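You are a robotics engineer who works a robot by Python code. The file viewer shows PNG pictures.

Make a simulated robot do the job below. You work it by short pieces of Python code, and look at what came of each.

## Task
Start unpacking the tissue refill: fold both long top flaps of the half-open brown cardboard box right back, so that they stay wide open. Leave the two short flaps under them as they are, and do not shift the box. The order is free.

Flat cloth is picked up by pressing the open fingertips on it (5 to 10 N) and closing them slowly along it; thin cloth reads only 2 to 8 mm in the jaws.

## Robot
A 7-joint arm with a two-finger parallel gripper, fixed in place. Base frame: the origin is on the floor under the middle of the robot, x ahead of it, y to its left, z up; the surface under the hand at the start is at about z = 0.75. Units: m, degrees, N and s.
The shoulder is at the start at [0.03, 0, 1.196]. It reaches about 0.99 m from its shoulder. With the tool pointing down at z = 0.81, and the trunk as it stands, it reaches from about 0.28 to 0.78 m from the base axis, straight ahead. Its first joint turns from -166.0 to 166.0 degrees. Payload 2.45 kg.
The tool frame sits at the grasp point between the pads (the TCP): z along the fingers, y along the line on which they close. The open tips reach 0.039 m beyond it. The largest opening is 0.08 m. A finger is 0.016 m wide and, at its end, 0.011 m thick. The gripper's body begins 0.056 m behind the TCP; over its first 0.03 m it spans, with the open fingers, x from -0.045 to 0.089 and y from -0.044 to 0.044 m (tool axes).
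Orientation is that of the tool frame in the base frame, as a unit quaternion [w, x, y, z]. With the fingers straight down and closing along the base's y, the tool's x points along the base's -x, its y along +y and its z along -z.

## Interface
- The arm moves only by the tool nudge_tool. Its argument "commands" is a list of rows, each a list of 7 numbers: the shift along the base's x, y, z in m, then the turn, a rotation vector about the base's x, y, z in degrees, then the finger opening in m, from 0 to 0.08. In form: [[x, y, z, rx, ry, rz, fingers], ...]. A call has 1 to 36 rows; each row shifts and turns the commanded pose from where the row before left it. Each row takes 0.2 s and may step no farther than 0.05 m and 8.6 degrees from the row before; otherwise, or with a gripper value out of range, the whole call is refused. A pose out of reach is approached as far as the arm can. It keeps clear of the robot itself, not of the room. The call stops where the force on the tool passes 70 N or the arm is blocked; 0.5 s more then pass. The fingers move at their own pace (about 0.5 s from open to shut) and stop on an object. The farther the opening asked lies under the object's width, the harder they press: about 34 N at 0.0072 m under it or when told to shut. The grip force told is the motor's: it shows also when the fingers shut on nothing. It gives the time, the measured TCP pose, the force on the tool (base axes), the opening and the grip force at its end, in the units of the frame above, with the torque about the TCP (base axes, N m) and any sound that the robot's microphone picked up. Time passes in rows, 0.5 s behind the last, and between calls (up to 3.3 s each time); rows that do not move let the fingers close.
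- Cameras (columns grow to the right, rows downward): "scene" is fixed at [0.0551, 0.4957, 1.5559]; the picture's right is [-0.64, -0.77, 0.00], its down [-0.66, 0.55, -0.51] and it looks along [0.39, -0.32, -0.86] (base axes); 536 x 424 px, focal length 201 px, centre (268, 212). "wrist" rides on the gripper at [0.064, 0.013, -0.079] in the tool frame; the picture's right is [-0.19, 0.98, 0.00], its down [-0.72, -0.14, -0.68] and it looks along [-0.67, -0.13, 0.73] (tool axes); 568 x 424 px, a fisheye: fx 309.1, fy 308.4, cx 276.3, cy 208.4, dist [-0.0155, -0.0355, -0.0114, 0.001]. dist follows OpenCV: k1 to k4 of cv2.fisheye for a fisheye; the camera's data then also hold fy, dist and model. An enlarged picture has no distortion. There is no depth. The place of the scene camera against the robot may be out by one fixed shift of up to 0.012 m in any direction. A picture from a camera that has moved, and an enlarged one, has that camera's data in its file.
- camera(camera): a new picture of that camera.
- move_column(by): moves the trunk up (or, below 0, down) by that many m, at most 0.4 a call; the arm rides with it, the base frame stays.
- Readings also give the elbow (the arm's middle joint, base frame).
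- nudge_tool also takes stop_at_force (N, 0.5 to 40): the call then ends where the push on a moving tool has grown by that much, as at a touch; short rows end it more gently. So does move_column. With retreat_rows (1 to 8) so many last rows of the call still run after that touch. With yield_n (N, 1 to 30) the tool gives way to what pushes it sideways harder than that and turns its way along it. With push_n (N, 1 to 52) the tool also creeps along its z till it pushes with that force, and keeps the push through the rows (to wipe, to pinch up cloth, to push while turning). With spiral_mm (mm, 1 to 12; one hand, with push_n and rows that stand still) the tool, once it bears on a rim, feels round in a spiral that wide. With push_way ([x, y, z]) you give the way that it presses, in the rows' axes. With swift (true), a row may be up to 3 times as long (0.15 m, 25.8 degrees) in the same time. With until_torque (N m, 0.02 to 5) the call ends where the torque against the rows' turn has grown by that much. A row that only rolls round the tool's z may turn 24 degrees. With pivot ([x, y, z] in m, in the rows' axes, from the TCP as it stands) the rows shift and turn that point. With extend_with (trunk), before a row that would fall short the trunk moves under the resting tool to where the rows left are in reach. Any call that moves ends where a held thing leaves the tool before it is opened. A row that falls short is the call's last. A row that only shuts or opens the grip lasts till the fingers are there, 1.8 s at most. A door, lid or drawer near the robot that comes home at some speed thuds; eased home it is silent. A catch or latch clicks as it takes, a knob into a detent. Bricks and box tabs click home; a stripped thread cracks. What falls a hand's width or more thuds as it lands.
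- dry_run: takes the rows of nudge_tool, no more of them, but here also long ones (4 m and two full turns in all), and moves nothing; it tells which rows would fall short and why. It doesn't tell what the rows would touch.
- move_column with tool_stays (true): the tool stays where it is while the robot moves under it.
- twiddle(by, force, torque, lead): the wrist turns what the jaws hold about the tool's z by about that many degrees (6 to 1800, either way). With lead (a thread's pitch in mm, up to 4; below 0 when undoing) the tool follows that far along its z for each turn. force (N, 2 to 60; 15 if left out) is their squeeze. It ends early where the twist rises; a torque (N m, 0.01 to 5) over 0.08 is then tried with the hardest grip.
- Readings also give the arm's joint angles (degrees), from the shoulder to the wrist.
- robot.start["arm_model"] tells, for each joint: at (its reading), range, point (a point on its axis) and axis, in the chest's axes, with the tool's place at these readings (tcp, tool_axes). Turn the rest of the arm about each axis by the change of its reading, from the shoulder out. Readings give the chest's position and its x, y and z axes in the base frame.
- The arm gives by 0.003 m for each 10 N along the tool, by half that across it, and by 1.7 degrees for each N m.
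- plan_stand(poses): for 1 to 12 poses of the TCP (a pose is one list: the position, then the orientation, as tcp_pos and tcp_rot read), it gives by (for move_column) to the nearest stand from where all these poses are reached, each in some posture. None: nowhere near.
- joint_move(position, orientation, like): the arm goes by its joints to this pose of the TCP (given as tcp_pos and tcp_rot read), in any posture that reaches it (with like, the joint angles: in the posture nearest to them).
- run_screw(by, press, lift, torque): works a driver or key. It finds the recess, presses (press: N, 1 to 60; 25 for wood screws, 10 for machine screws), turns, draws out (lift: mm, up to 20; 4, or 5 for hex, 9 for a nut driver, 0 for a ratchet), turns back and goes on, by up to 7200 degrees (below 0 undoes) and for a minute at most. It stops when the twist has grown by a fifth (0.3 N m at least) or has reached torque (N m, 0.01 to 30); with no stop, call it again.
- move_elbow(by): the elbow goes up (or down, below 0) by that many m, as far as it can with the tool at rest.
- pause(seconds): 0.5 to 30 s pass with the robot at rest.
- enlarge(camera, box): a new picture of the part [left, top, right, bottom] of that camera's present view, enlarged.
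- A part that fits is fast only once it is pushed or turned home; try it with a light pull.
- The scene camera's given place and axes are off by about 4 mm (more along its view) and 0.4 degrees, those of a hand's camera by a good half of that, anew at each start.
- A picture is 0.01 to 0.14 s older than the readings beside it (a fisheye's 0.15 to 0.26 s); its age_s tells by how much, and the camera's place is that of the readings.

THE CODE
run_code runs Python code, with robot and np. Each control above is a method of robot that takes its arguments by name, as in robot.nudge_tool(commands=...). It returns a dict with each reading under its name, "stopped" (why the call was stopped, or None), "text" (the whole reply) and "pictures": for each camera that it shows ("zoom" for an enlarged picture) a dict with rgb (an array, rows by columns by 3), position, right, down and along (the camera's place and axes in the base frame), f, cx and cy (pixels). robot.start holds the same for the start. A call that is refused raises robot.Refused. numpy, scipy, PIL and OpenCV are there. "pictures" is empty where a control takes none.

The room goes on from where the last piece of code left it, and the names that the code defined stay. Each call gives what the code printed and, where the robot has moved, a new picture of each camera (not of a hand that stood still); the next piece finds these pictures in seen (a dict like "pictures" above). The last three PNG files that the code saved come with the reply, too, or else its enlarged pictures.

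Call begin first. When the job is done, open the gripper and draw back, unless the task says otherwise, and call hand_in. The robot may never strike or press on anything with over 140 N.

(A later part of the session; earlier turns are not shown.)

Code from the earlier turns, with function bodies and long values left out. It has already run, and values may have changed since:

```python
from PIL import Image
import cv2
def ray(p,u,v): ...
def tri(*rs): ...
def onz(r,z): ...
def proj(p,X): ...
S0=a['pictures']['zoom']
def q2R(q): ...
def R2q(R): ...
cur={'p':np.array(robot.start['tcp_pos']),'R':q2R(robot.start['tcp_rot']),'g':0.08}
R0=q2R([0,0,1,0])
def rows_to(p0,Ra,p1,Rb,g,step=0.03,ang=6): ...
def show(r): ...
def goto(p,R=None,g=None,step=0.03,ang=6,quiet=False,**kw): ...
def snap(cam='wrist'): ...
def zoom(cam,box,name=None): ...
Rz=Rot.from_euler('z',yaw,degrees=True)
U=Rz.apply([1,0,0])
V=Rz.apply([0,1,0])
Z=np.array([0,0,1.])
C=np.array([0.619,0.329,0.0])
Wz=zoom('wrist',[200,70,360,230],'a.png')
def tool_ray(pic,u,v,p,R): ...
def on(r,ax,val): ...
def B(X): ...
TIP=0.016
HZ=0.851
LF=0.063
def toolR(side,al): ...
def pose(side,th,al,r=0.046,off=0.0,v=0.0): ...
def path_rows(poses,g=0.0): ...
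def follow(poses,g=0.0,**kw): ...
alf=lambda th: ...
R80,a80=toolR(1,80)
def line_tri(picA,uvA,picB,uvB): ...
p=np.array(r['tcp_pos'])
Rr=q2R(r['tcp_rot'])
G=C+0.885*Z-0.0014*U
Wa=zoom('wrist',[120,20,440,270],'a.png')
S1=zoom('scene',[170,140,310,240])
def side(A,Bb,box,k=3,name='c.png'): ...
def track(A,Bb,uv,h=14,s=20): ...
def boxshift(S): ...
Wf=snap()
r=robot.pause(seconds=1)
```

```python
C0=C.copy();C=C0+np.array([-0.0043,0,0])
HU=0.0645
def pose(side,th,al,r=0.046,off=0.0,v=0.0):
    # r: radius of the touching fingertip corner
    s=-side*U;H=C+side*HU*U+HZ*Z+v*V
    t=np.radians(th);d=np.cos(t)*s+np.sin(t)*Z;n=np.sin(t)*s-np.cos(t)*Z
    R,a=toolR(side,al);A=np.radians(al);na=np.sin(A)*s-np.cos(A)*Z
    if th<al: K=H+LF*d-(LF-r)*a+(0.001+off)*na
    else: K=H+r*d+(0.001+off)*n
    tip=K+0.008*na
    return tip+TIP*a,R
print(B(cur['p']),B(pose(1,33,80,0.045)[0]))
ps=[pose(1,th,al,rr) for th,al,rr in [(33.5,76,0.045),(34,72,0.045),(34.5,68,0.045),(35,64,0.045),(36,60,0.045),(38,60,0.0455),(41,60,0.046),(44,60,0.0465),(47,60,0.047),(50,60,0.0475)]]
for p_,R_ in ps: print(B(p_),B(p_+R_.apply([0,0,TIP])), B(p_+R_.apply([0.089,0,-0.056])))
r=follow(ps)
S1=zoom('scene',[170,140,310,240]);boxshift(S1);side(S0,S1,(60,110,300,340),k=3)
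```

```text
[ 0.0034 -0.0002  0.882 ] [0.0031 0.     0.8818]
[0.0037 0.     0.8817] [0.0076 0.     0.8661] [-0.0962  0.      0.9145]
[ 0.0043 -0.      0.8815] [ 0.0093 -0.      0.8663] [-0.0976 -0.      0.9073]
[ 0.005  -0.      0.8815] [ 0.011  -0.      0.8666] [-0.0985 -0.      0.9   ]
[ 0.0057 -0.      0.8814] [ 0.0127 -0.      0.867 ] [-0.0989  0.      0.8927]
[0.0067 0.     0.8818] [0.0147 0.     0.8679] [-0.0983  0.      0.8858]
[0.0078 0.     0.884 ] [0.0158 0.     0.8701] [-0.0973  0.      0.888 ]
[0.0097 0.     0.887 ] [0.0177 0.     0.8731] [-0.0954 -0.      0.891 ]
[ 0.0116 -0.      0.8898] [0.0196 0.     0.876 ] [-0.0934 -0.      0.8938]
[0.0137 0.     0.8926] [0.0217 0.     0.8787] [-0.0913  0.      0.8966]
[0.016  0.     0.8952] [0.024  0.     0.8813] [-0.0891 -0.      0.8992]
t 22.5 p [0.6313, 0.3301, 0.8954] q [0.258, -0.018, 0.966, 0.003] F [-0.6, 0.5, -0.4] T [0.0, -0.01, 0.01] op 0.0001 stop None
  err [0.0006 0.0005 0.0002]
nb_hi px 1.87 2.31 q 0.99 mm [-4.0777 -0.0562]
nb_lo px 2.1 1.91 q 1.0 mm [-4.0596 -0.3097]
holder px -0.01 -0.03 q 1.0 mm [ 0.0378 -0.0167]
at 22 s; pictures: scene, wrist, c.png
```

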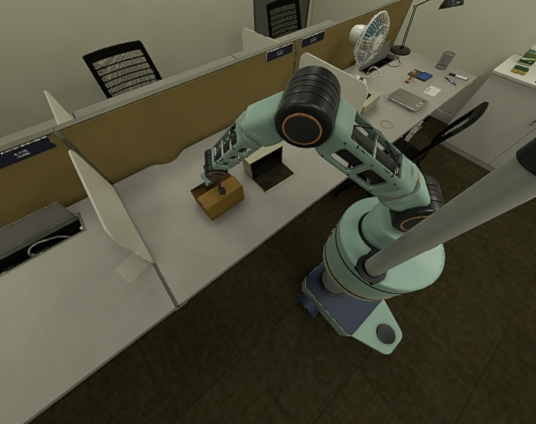

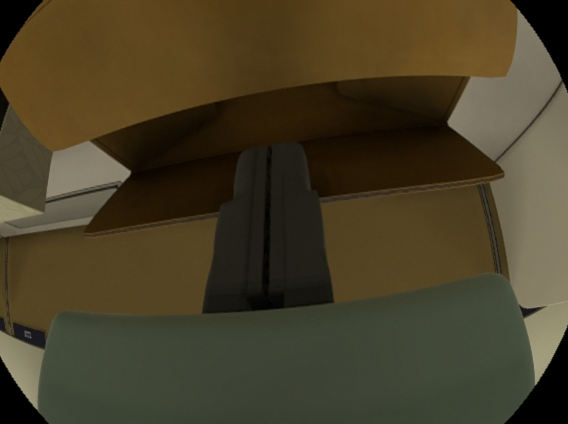

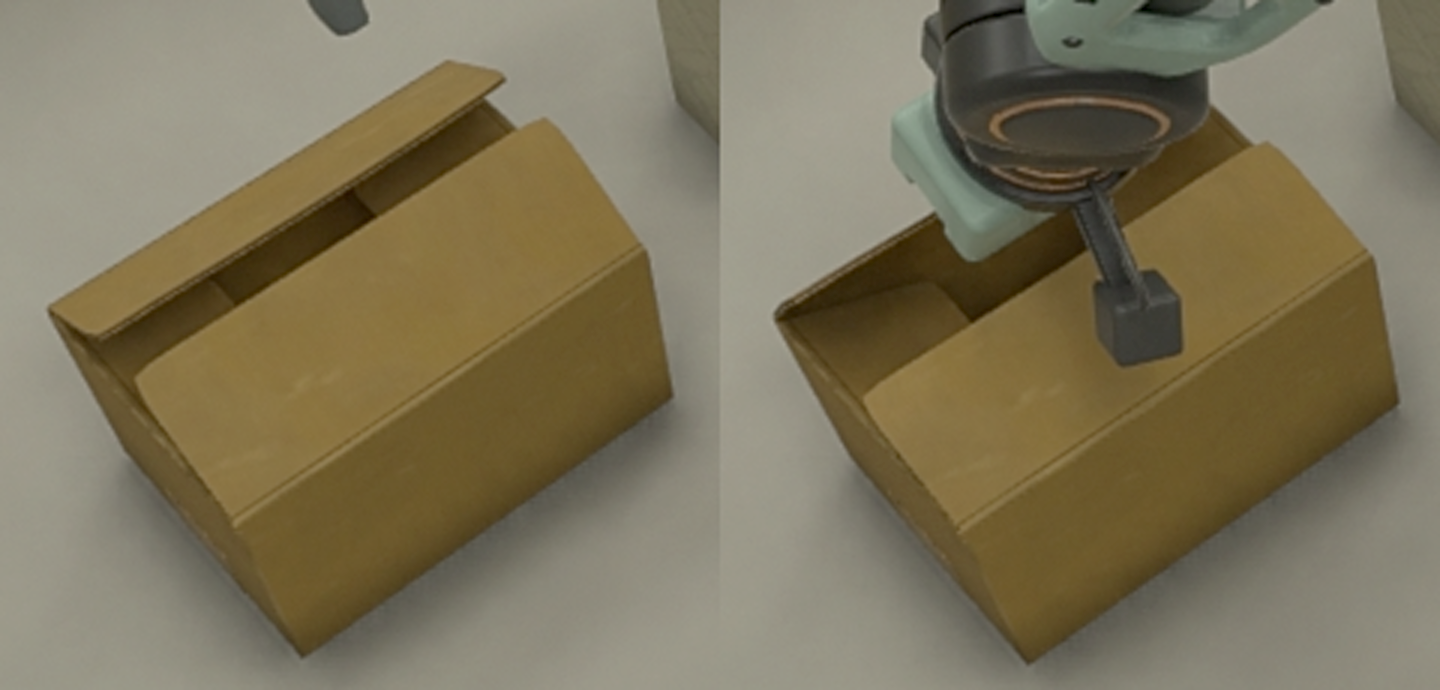

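```python
def flap_meas(pic,side,uv,vv):
    o,d=ray(pic,*uv);t=(vv-B(o)[1])/(d@V);X=B(o+t*d)
    s=(side*HU-X[0])*side;z=X[2]-HZ
    return X,round(float(np.degrees(np.arctan2(z,s))%360),1),round(float(np.hypot(s,z)),4)
w=seen['wrist']
print(flap_meas(w,1,(84,234),-0.091),flap_meas(w,1,(503,175),0.092))
print(flap_meas(w,-1,(55,150),-0.091),flap_meas(w,-1,(505,76),0.092))
al2=lambda th: 60 if th<=60 else min(90,60+(th-60)*30/120)
r2=lambda th: np.interp(th,[50,60,90,180],[0.0475,0.049,0.051,0.054])
r=follow([pose(1,th,al2(th),r2(th)) for th in np.arange(54,95,4)])
S1=zoom('scene',[170,140,310,240]);boxshift(S1);side(S0,S1,(40,90,300,340),k=3)
```

```text
(array([ 0.0237, -0.091 ,  0.8993]), 49.8, 0.0633) (array([0.0246, 0.092 , 0.8986]), 50.0, 0.0621)
(array([-0.0033, -0.091 ,  0.8684]), 15.9, 0.0636) (array([-0.0046,  0.092 ,  0.87  ]), 17.6, 0.0628)
t 25.2 p [0.6679, 0.3312, 0.9132] q [0.191, -0.019, 0.981, 0.003] F [0.2, -0.8, 0.7] T [0.0, 0.01, 0.03] op 0.0001 stop None
  err [-0.0005  0.0003 -0.0008]
nb_hi px 1.87 2.29 q 1.0 mm [-4.0466 -0.0762]
nb_lo px 2.09 2.0 q 1.0 mm [-4.1554 -0.2226]
holder px -0.01 -0.02 q 1.0 mm [ 0.0299 -0.0099]
at 25 s; pictures: scene, wrist, c.png
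```

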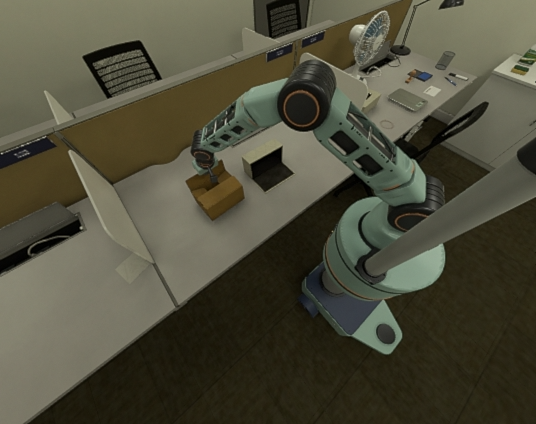

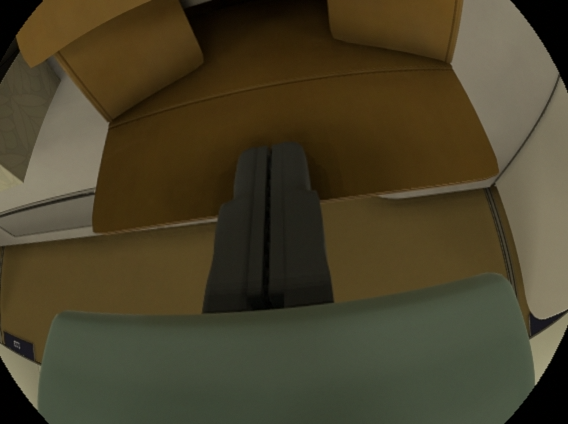

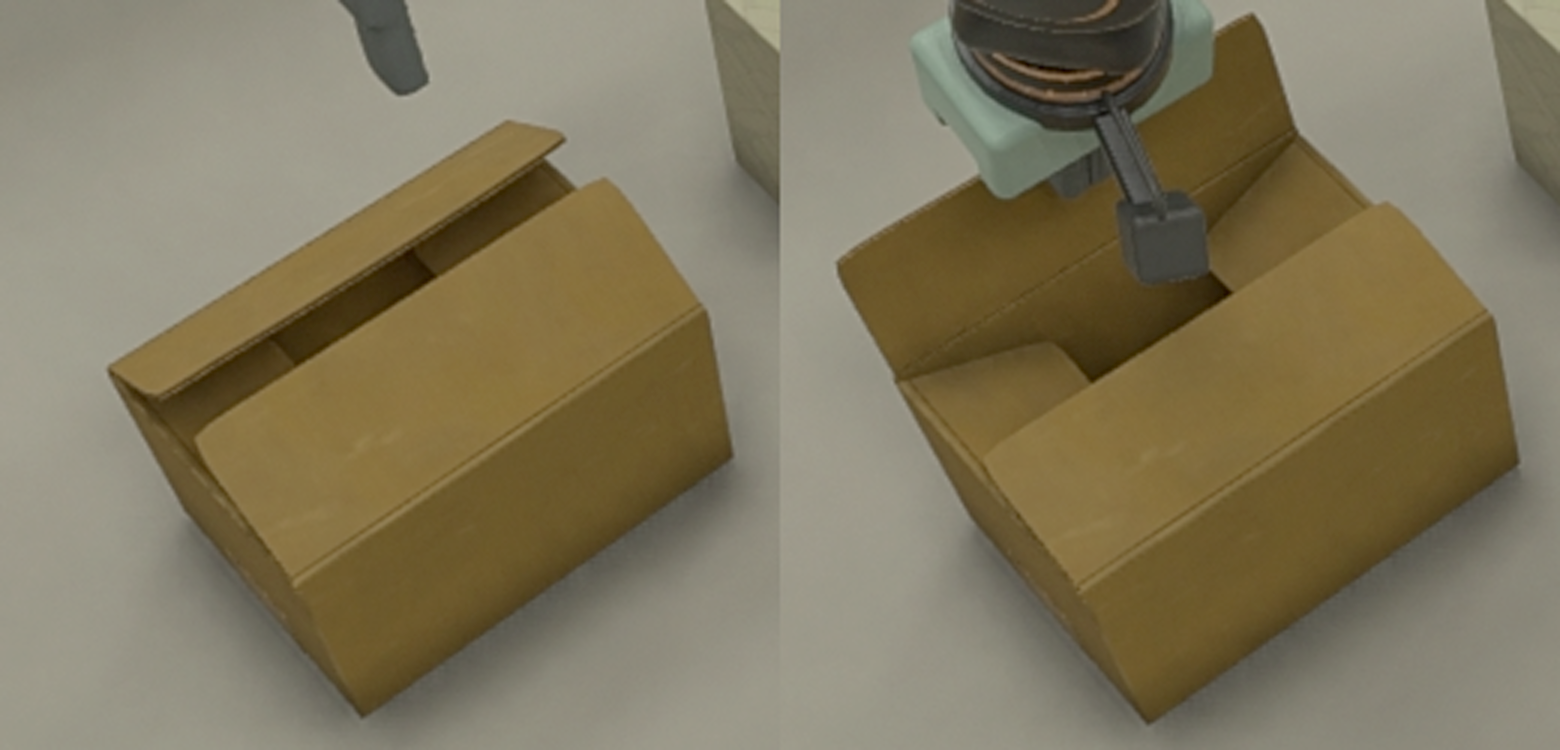

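```python
w=seen['wrist']
print(flap_meas(w,1,(94,232),-0.091),flap_meas(w,1,(497,176),0.092))
r=follow([pose(1,th,al2(th),r2(th)) for th in np.arange(98,143,4)])
S1=zoom('scene',[170,140,310,240]);boxshift(S1);side(S0,S1,(20,70,300,340),k=3)
```

```text
(array([ 0.0682, -0.091 ,  0.9128]), 93.4, 0.0619) (array([0.0692, 0.092 , 0.9131]), 94.4, 0.0623)
t 28.0 p [0.7102, 0.3328, 0.8992] q [0.085, -0.02, 0.996, 0.0] F [-0.2, -0.5, -0.5] T [-0.02, 0.02, -0.02] op 0.0001 stop None
  err [0.0007 0.0005 0.0005]
nb_hi px 1.85 2.29 q 0.99 mm [-4.0316 -0.0571]
nb_lo px 2.08 2.0 q 1.0 mm [-4.1545 -0.216 ]
holder px -0.01 -0.02 q 1.0 mm [ 0.0287 -0.009 ]
at 28 s; pictures: scene, wrist, c.png
```

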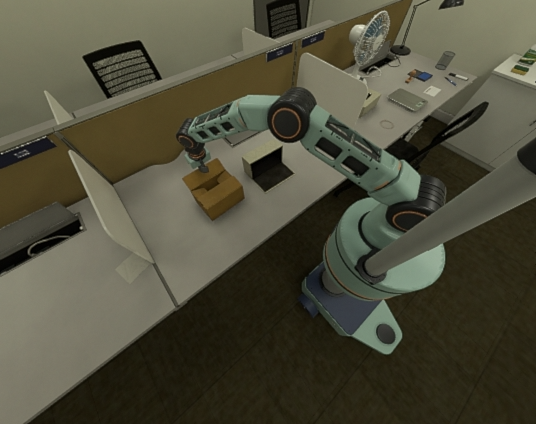

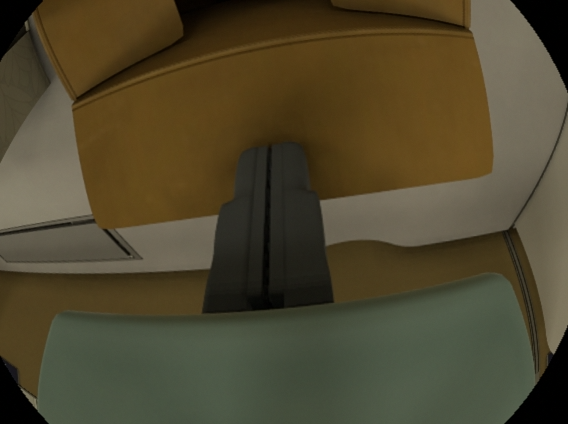

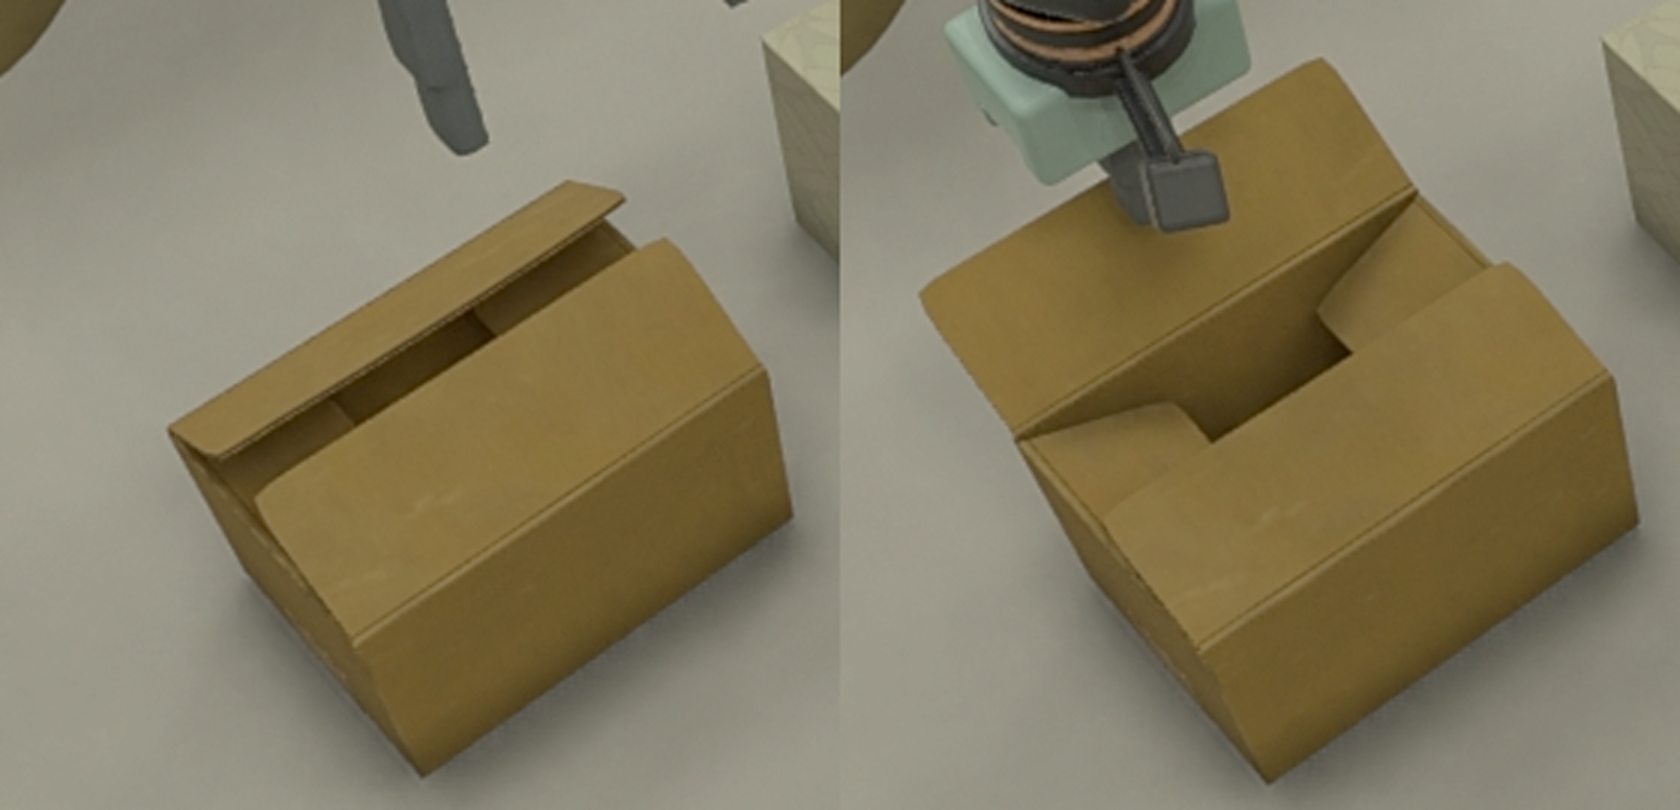

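```python
w=seen['wrist']
print(flap_meas(w,1,(100,229),-0.091),flap_meas(w,1,(492,174),0.092))
def boxshift(S):
    for n,uv,z in [('nb_hi',(162,328),0.75),('nb_lo',(284,242),0.75),('nh_lo',(277,194),0.85),('holder',(365,225),0.75)]:
        du,dv,q=track(S0,S,uv)
        print(n,'px',round(du,2),round(dv,2),'q',round(float(q),2),'mm',(1000*(onz(ray(S,uv[0]+du,uv[1]+dv),z)-onz(ray(S0,*uv),z))[:2]).round(1))
boxshift(S1)
r=follow([pose(1,th,al2(th),r2(th)) for th in np.arange(145,167,3)],stop_at_force=4)
S1=zoom('scene',[170,140,310,240]);boxshift(S1);side(S0,S1,(20,70,300,340),k=3)
```

```text
(array([ 0.1124, -0.091 ,  0.8912]), 140.0, 0.0625) (array([0.1104, 0.092 , 0.8926]), 137.8, 0.062)
nb_hi px 1.85 2.29 q 0.99 mm [-4.  -0.1]
nb_lo px 2.08 2.0 q 1.0 mm [-4.2 -0.2]
nh_lo px 1.97 2.37 q 0.99 mm [-4.2  0.3]
holder px -0.01 -0.02 q 1.0 mm [ 0. -0.]
t 30.1 p [0.7213, 0.3319, 0.8816] q [0.035, -0.019, 0.999, 0.001] F [0.6, 0.0, -0.4] T [0.02, 0.01, 0.01] op 0.0001 stop None
  err [-0.0006 -0.0008  0.0012]
nb_hi px 1.86 2.27 q 0.99 mm [-4.  -0.1]
nb_lo px 2.09 2.0 q 1.0 mm [-4.2 -0.2]
nh_lo px 1.97 2.34 q 0.99 mm [-4.2  0.3]
holder px -0.01 -0.01 q 1.0 mm [ 0. -0.]
at 30 s; pictures: scene, wrist, c.png
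```

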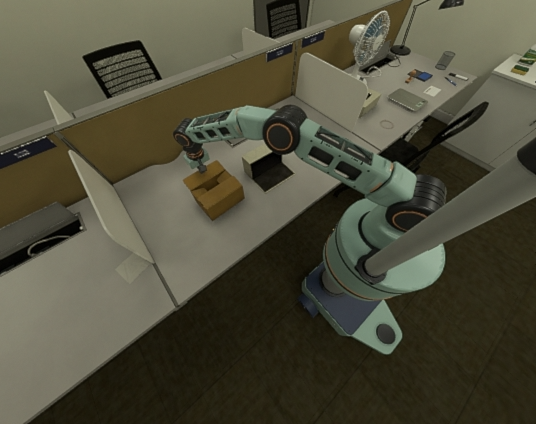

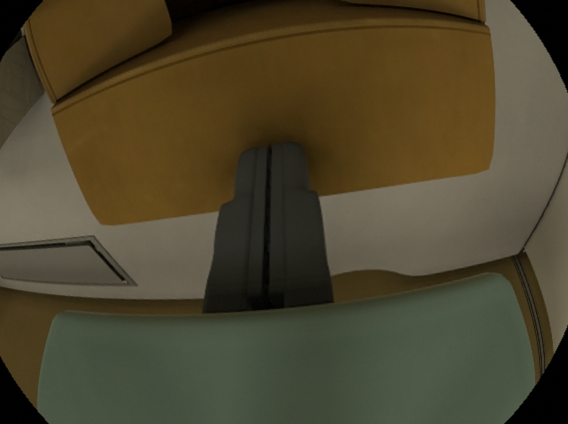

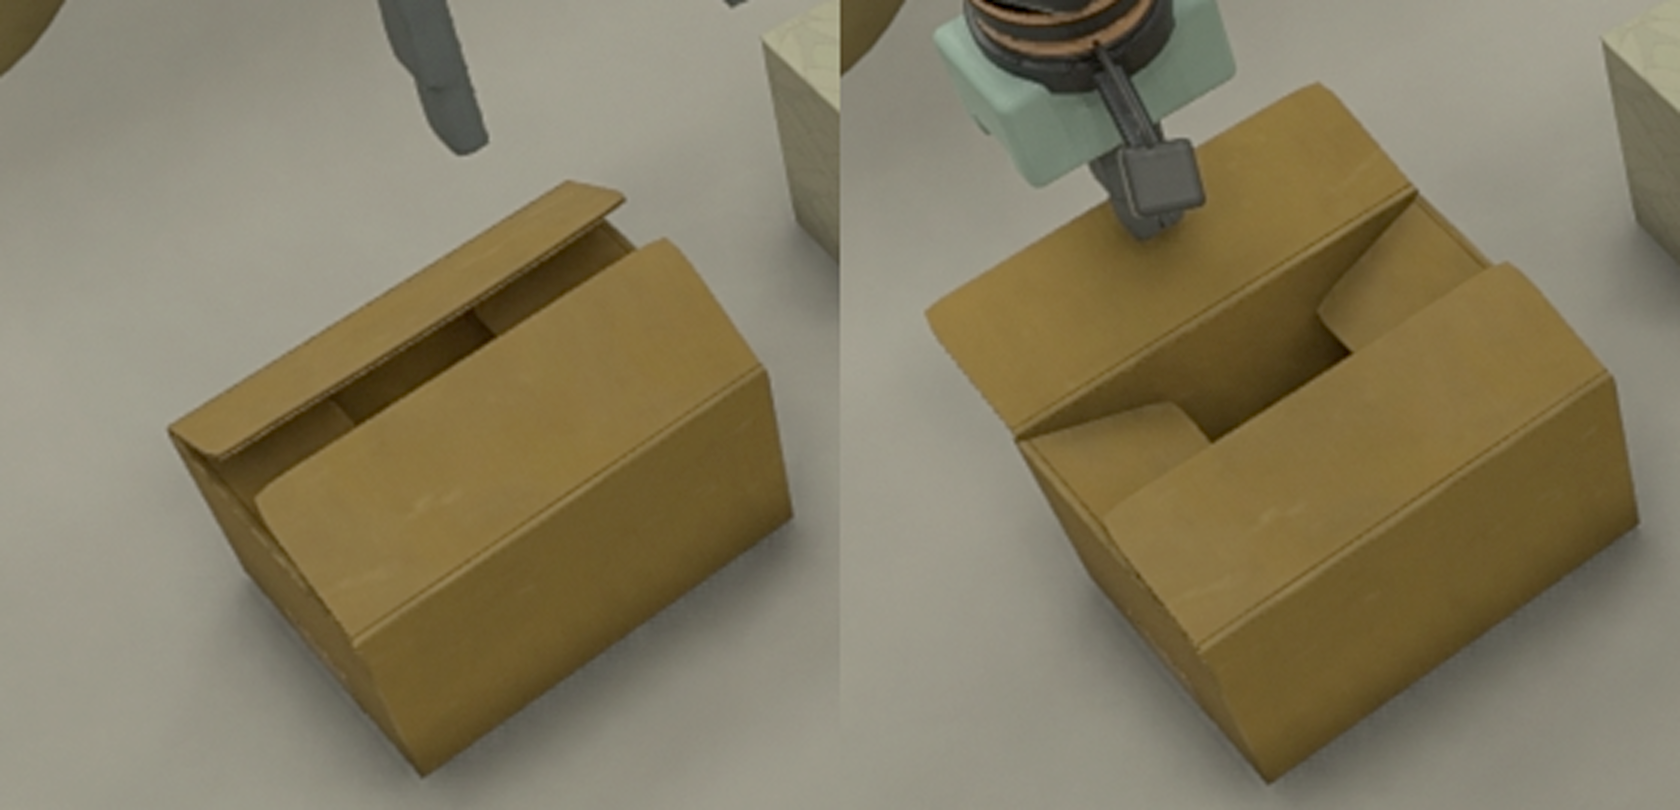

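```python
w=seen['wrist']
print(flap_meas(w,1,(103,224),-0.091),flap_meas(w,1,(491,169),0.092))
Sref=S1
def moved(S,ref,pts):
    return [round(float(np.hypot(*track(ref,S,uv)[:2])),2) for uv in pts]
ptsA=[(164,330),(286,244),(279,196)]
for th in range(170,199,4):
    r=follow([pose(1,t,al2(t),r2(t)) for t in (th-2,th)],stop_at_force=4)
    S1=zoom('scene',[170,140,310,240]);m=moved(S1,Sref,ptsA);print(th,m)
    if max(m)>0.6 or r['stopped']: break
side(S0,S1,(20,70,300,340),k=3)
```

```text
(array([ 0.1237, -0.091 ,  0.8667]), 165.2, 0.0612) (array([0.1208, 0.092 , 0.8701]), 161.3, 0.0595)
t 31.1 p [0.7239, 0.3325, 0.877] q [0.023, -0.019, 1.0, 0.0] F [-0.3, -0.5, 0.6] T [-0.03, -0.01, 0.0] op 0.0001 stop None
  err [ 0.0008 -0.0003  0.0001]
170 [0.01, 0.04, 0.03]
t 31.9 p [0.7245, 0.3313, 0.8731] q [0.018, -0.018, 1.0, -0.001] F [-0.8, 0.1, 0.0] T [0.0, -0.01, -0.02] op 0.0001 stop None
  err [ 0.0004 -0.0015 -0.0003]
174 [0.01, 0.03, 0.02]
t 33.0 p [0.7264, 0.3315, 0.8687] q [0.005, -0.019, 1.0, -0.003] F [-0.9, 1.2, 0.1] T [0.0, -0.03, 0.04] op 0.0001 stop None
  err [ 0.0015 -0.0013 -0.0011]
178 [0.01, 0.03, 0.04]
t 34.1 p [0.7268, 0.333, 0.8661] q [0.002, -0.018, 1.0, 0.001] F [-1.1, -0.1, 1.0] T [0.02, 0.01, -0.02] op 0.0001 stop None
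  err [ 0.0017  0.0001 -0.    ]
182 [0.02, 0.04, 0.03]
t 34.8 p [0.7247, 0.3321, 0.8645] q [0.002, -0.019, 1.0, 0.001] F [1.6, -0.6, 2.6] T [0.06, -0.01, 0.01] op 0.0001 stop None
  err [-0.0002 -0.0007  0.0022]
186 [0.17, 0.11, 0.12]
t 35.9 p [0.7257, 0.3319, 0.8628] q [0.001, -0.019, 1.0, 0.001] F [0.1, 0.3, 2.0] T [-0.01, 0.0, 0.02] op 0.0001 stop stopped in row 2: the force on the tool changed by as much as was asked; the commanded pose now lies on the row's line, as far along as the tool got
  err [ 0.0012 -0.0009  0.0042]
190 [0.01, 0.14, 0.28]
at 36 s; pictures: scene, wrist, c.png
```

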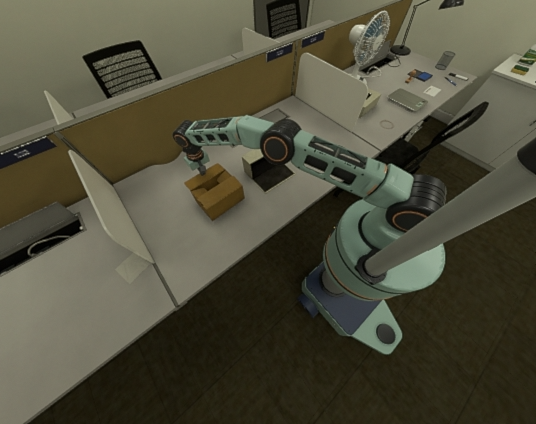

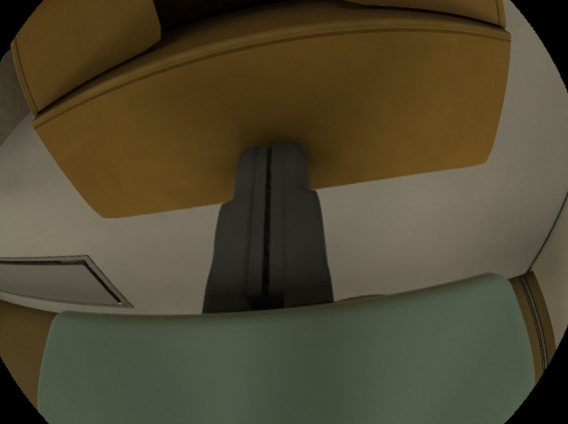

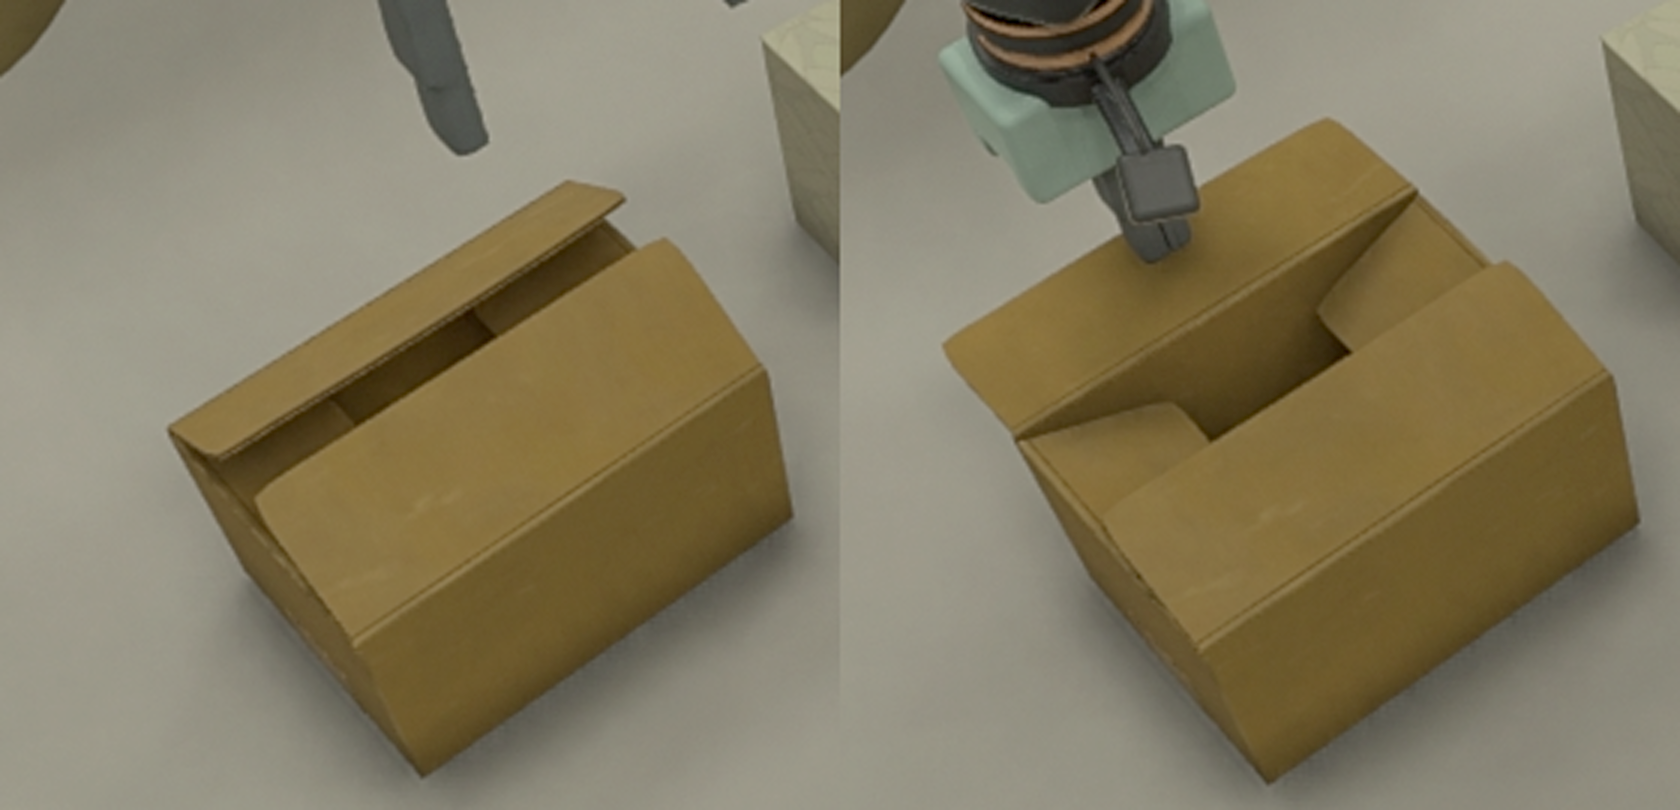

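```python
w=seen['wrist']
print(flap_meas(w,1,(104,217),-0.091),flap_meas(w,1,(487,162),0.092))
r=goto(cur['p']+np.array([-0.002,0,0.012]),step=0.003)
r=goto(cur['p']+np.array([-0.02,0,0.04]),step=0.008)
r=goto(C+0.04*U+0.97*Z,Rz*R0,step=0.02)
r=robot.pause(seconds=2)
S1=zoom('scene',[170,140,310,240]);boxshift(S1);side(S0,S1,(20,70,300,340),k=3)
```

```text
(array([ 0.1262, -0.091 ,  0.8456]), 185.0, 0.0619) (array([0.1233, 0.092 , 0.8497]), 181.3, 0.0589)
t 37.4 p [0.7233, 0.3325, 0.8747] q [0.002, -0.019, 1.0, 0.001] F [-0.4, 0.2, -0.3] T [-0.03, 0.0, 0.04] op 0.0001 stop None
t 39.3 p [0.7032, 0.3329, 0.9153] q [0.002, -0.019, 1.0, 0.001] F [0.5, 0.5, -0.4] T [0.0, 0.0, 0.03] op 0.0001 stop None
t 40.7 p [0.6549, 0.3311, 0.9721] q [0.001, -0.018, 1.0, -0.003] F [-0.7, -0.7, -0.2] T [-0.02, 0.03, 0.01] op 0.0001 stop None
nb_hi px 1.95 2.45 q 0.99 mm [-4.3 -0. ]
nb_lo px 2.23 2.12 q 1.0 mm [-4.4 -0.3]
nh_lo px 2.12 2.44 q 0.98 mm [-4.4  0.2]
holder px -0.01 -0.02 q 1.0 mm [ 0. -0.]
at 43 s; pictures: scene, wrist, c.png
```

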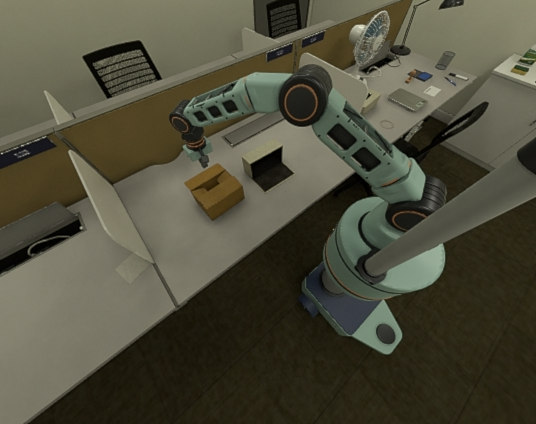

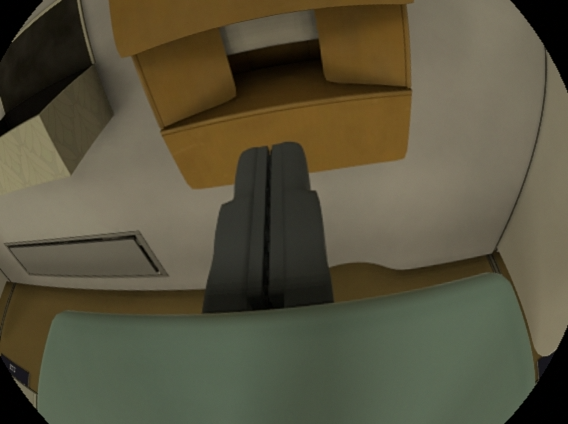

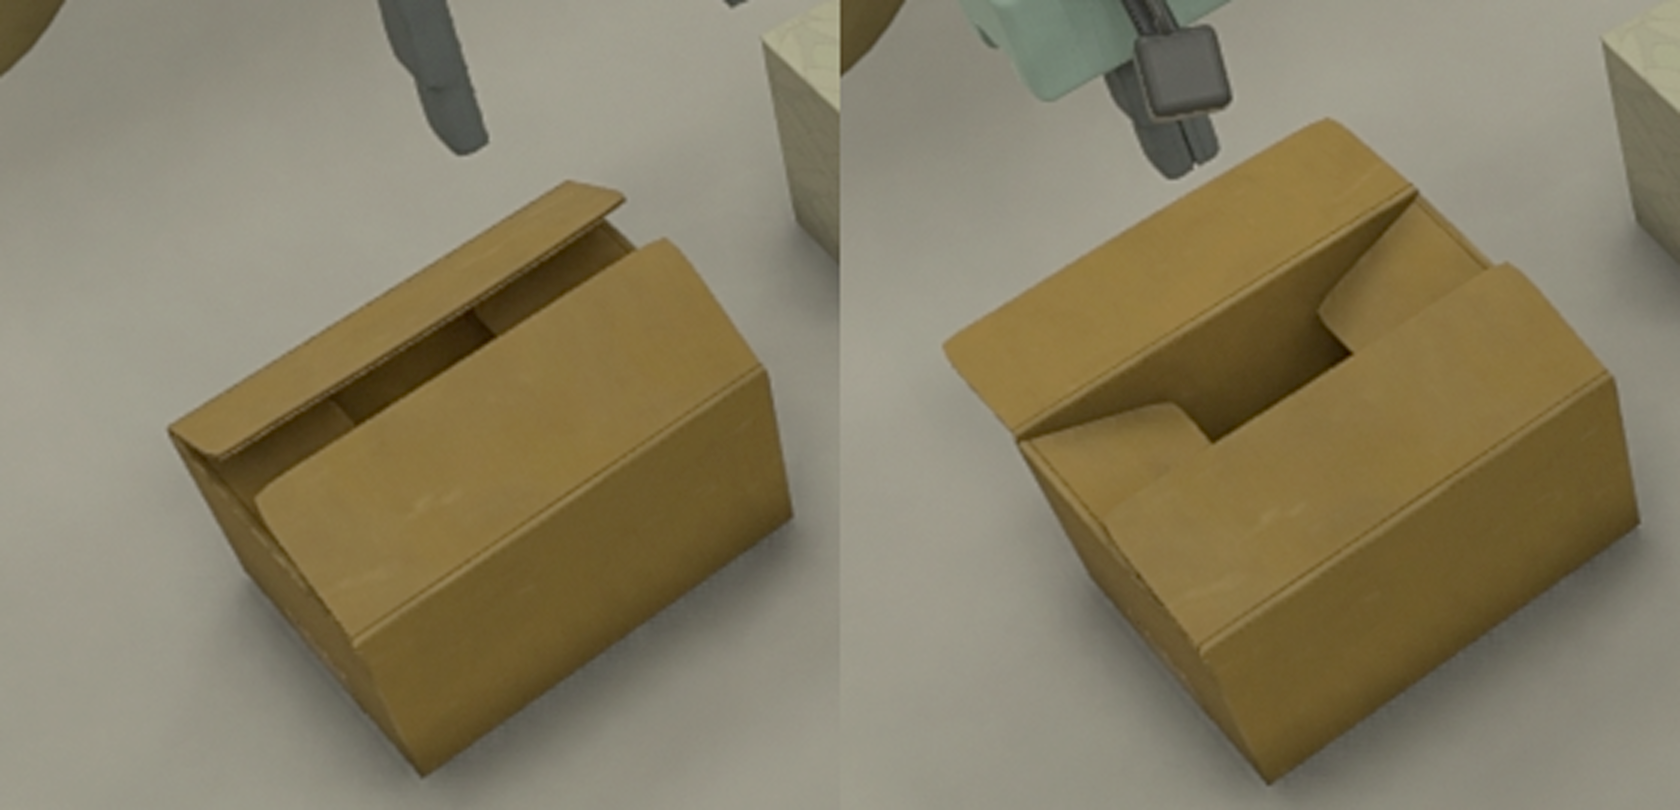

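```python
w=seen['wrist']
print(flap_meas(w,1,(192,188),-0.091),flap_meas(w,1,(406,157),0.092))
print(flap_meas(w,-1,(120,56),-0.091),flap_meas(w,-1,(413,1),0.092))
print('white edge',line_tri(w,(272,45),Wz,(300,160)))
print('short tips',tri(ray(w,236,92),ray(S1,20+(1320-840)/3,70+315/3)),tri(ray(w,325,78),ray(S1,20+(1178-840)/3,70+403/3)))
al3=lambda th: 60 if th<=60 else min(90,60+(th-60)*30/120)
r3=lambda th: np.interp(th,[6,16,50,60,90,180],[0.047,0.047,0.0485,0.049,0.051,0.054])
pin,Rin=pose(-1,7,60,0.047);a60=toolR(-1,60)[1]
for d_ in (0.06,0.03,0): 
    p_=pin+d_*a60;print(B(p_),B(p_+Rin.apply([0.008,0,TIP])),B(p_+Rin.apply([-0.008,0,TIP])),B(p_+Rin.apply([-0.045,0,-0.056])))
print(robot.dry_run(commands=path_rows([(pin+0.06*a60,Rin),(pin,Rin)]+[pose(-1,th,al3(th),r3(th)) for th in range(10,185,12)]))['text'])
```

```text
(array([ 0.1219, -0.091 ,  0.8497]), 181.3, 0.0574) (array([0.1261, 0.092 , 0.8448]), 185.7, 0.0619)
(array([-0.0072, -0.091 ,  0.8719]), 20.0, 0.061) (array([-0.0061,  0.092 ,  0.8628]), 11.4, 0.0596)
white edge [0.0245 0.8228]
short tips (array([0.6726, 0.2935, 0.8217]), [0.0007818942720764694, 0.0007818942720764213]) (array([0.6693, 0.362 , 0.8247]), [0.0017654558233785149, 0.001765455823378633])
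[ 0.0358 -0.      0.9061] [ 0.0209 -0.      0.8963] [ 0.0348 -0.      0.8883] [ 0.1028 -0.      0.9321]
[ 0.0208 -0.      0.8802] [ 0.0059 -0.      0.8703] [ 0.0198 -0.      0.8623] [ 0.0878 -0.      0.9062]
[ 0.0058 -0.      0.8542] [-0.0091 -0.      0.8443] [ 0.0048 -0.      0.8363] [ 0.0728 -0.      0.8802]
would fall short: row 6 (row 6: the arm is stretched; short by 0.009 m and 4.0 degrees; another posture of the arm reaches the last pose; with extend_with the robot looks for a place from which the rows are in reach)
at 43 s; pictures: scene, wrist
```

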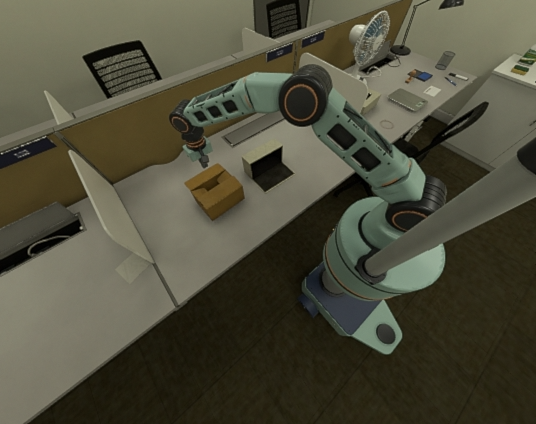

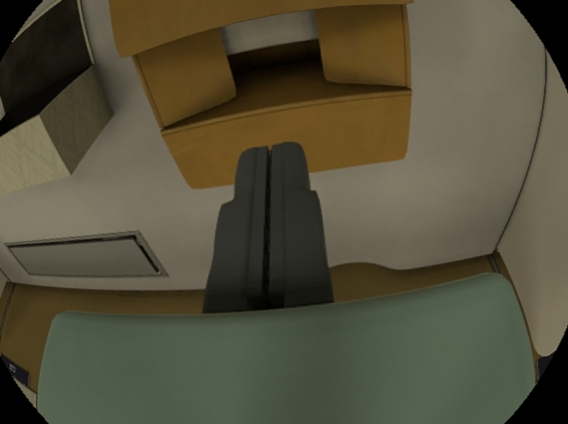

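```python
def tippose(u,z,al,side=-1):
    R,a=toolR(side,al);return C+u*U+z*Z+TIP*a,R
for A0 in (60,62,65):
    al3=lambda th: A0 if th<=A0 else min(90,A0+(th-A0)*(90-A0)/(180-A0))
    pre=[tippose(0.018,0.89,85),tippose(0.015,0.855,80),tippose(0.008,0.846,70),pose(-1,7,A0,0.047,off=0.002)]
    print(A0,robot.dry_run(commands=path_rows(pre+[pose(-1,th,al3(th),r3(th)) for th in range(10,185,12)]))['text'])
```

```text
60 every row is in reach
62 every row is in reach
65 every row is in reach
at 43 s; pictures: scene, wrist
```

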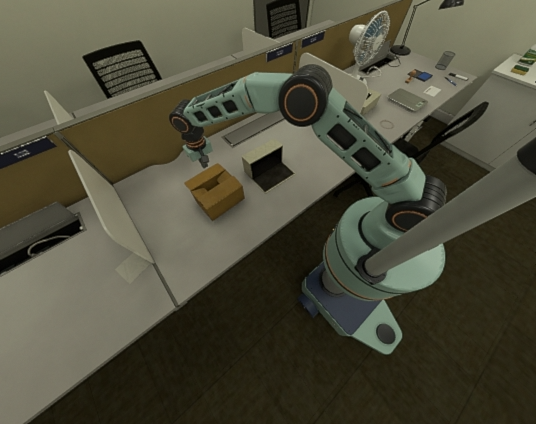

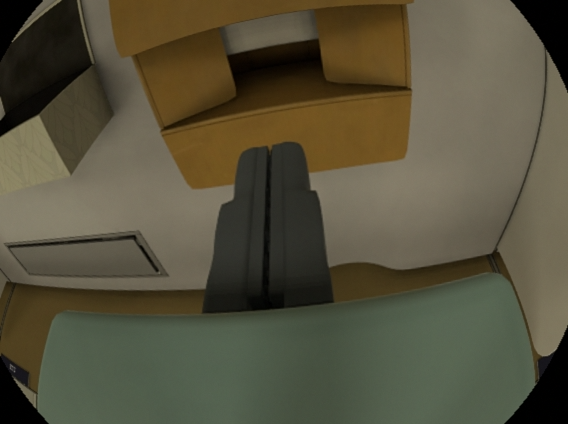

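```python
A0=62
al3=lambda th: A0 if th<=A0 else min(90,A0+(th-A0)*(90-A0)/(180-A0))
Sref=S1
r=goto(*tippose(0.018,0.89,85),step=0.015)
r=goto(*tippose(0.016,0.857,80),step=0.006,stop_at_force=4)
r=goto(*tippose(0.010,0.847,70),step=0.004,ang=2.5,stop_at_force=4)
r=goto(*pose(-1,7,A0,0.047,off=0.002),step=0.004,ang=2.5,stop_at_force=4)
print(r['text'])
S1=zoom('scene',[170,140,310,240]);boxshift(S1);side(Sref,S1,(20,70,300,340),k=3)
```

```text
t 44.9 p [0.6346, 0.3301, 0.9089] q [-0.041, -0.018, 0.999, -0.004] F [-0.7, 0.7, 1.9] T [0.02, 0.0, 0.01] op 0.0001 stop None
t 46.8 p [0.6351, 0.3295, 0.8754] q [-0.085, -0.019, 0.996, -0.005] F [-0.3, 0.8, -0.4] T [-0.02, 0.0, 0.0] op 0.0001 stop None
t 48.1 p [0.6306, 0.3294, 0.8643] q [-0.172, -0.019, 0.985, -0.004] F [0.3, 1.0, 0.1] T [0.02, 0.0, 0.01] op 0.0001 stop None
t 49.5 p [0.6221, 0.3297, 0.8564] q [-0.241, -0.02, 0.97, -0.006] F [0.2, 0.5, -0.2] T [0.0, 0.03, 0.01] op 0.0001 stop None
t: 49.5
tcp_pos: [0.6221, 0.3297, 0.8564]
tcp_rot: [-0.241, -0.02, 0.97, -0.006]
wrist_force: [0.2, 0.5, -0.2]
ft_torque: [0.0, 0.03, 0.01]
opening: 0.0001
gripper_force: 30.3
joint angles: [-20.7, 78.1, 17.7, 35.8, -5.5, 92.5, 27.2]
elbow: [0.4036, 0.1562, 1.1419]
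joints allow a turn about the tool's z of: [150.0, -210.0]
trunk travel left (down, up): [-0.126, 0.414]
chest position: [0.0012, 0.0005, 1.0966]
chest axes: [[1.0, 0.0001, -0.0004], [-0.0001, 1.0, -0.0002], [0.0004, 0.0002, 1.0]]
nb_hi px 1.95 2.43 q 0.99 mm [-4.3 -0.1]
nb_lo px 2.22 2.08 q 1.0 mm [-4.4 -0.3]
nh_lo px 2.12 2.41 q 0.99 mm [-4.4  0.2]
holder px -0.01 -0.02 q 1.0 mm [ 0. -0.]
at 50 s; pictures: scene, wrist, c.png
```

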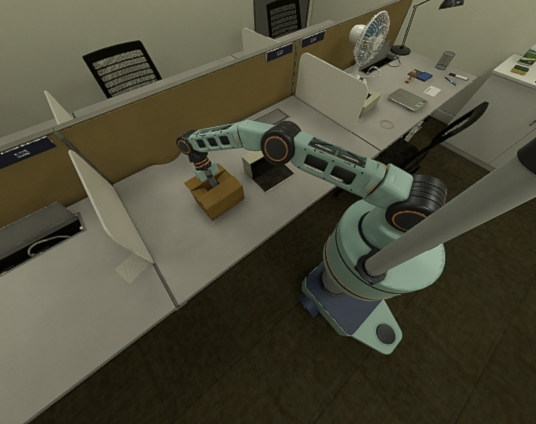

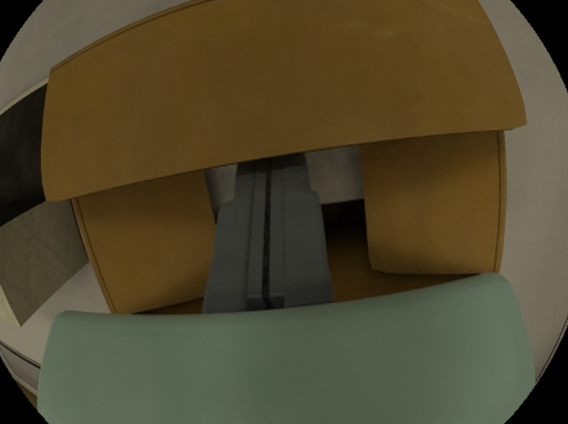

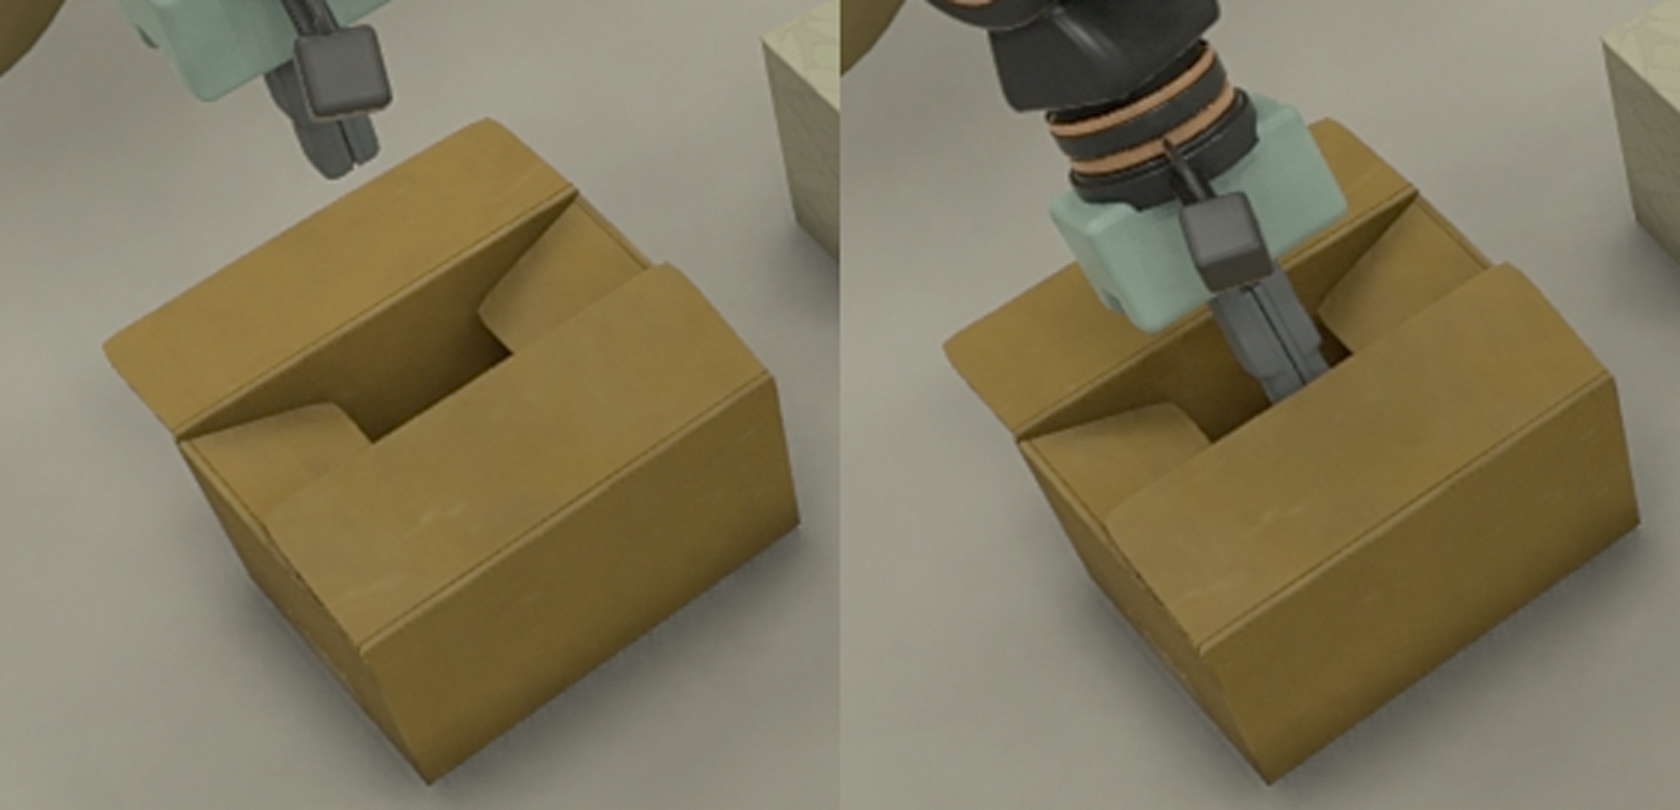

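```python
w=seen['wrist']
print(flap_meas(w,-1,(47,201),-0.091),flap_meas(w,-1,(526,124),0.092))
r3=lambda th: np.interp(th,[7,12,35,62,90,180],[0.046,0.0445,0.047,0.049,0.051,0.055])
r=follow([pose(-1,th,al3(th),r3(th),off=np.interp(th,[7,15,30],[0.002,0.001,0])) for th in np.arange(9,36,2)],stop_at_force=4)
S1=zoom('scene',[170,140,310,240]);boxshift(S1);side(Sref,S1,(20,70,300,340),k=3)
```

```text
(array([-0.0057, -0.091 ,  0.8695]), 17.4, 0.0617) (array([-0.0069,  0.092 ,  0.8697]), 18.0, 0.0605)
t 52.9 p [0.6096, 0.33, 0.8856] q [-0.241, -0.02, 0.97, -0.006] F [0.3, -0.6, 0.1] T [0.0, -0.04, 0.01] op 0.0001 stop None
  err [-0.0002  0.0012  0.0027]
nb_hi px 2.19 2.5 q 0.99 mm [-4.5 -0.2]
nb_lo px 2.46 2.24 q 0.99 mm [-4.8 -0.4]
nh_lo px 2.86 2.69 q 0.99 mm [-5.3 -0.2]
holder px -0.0 -0.02 q 1.0 mm [ 0. -0.]
at 53 s; pictures: scene, wrist, c.png
```

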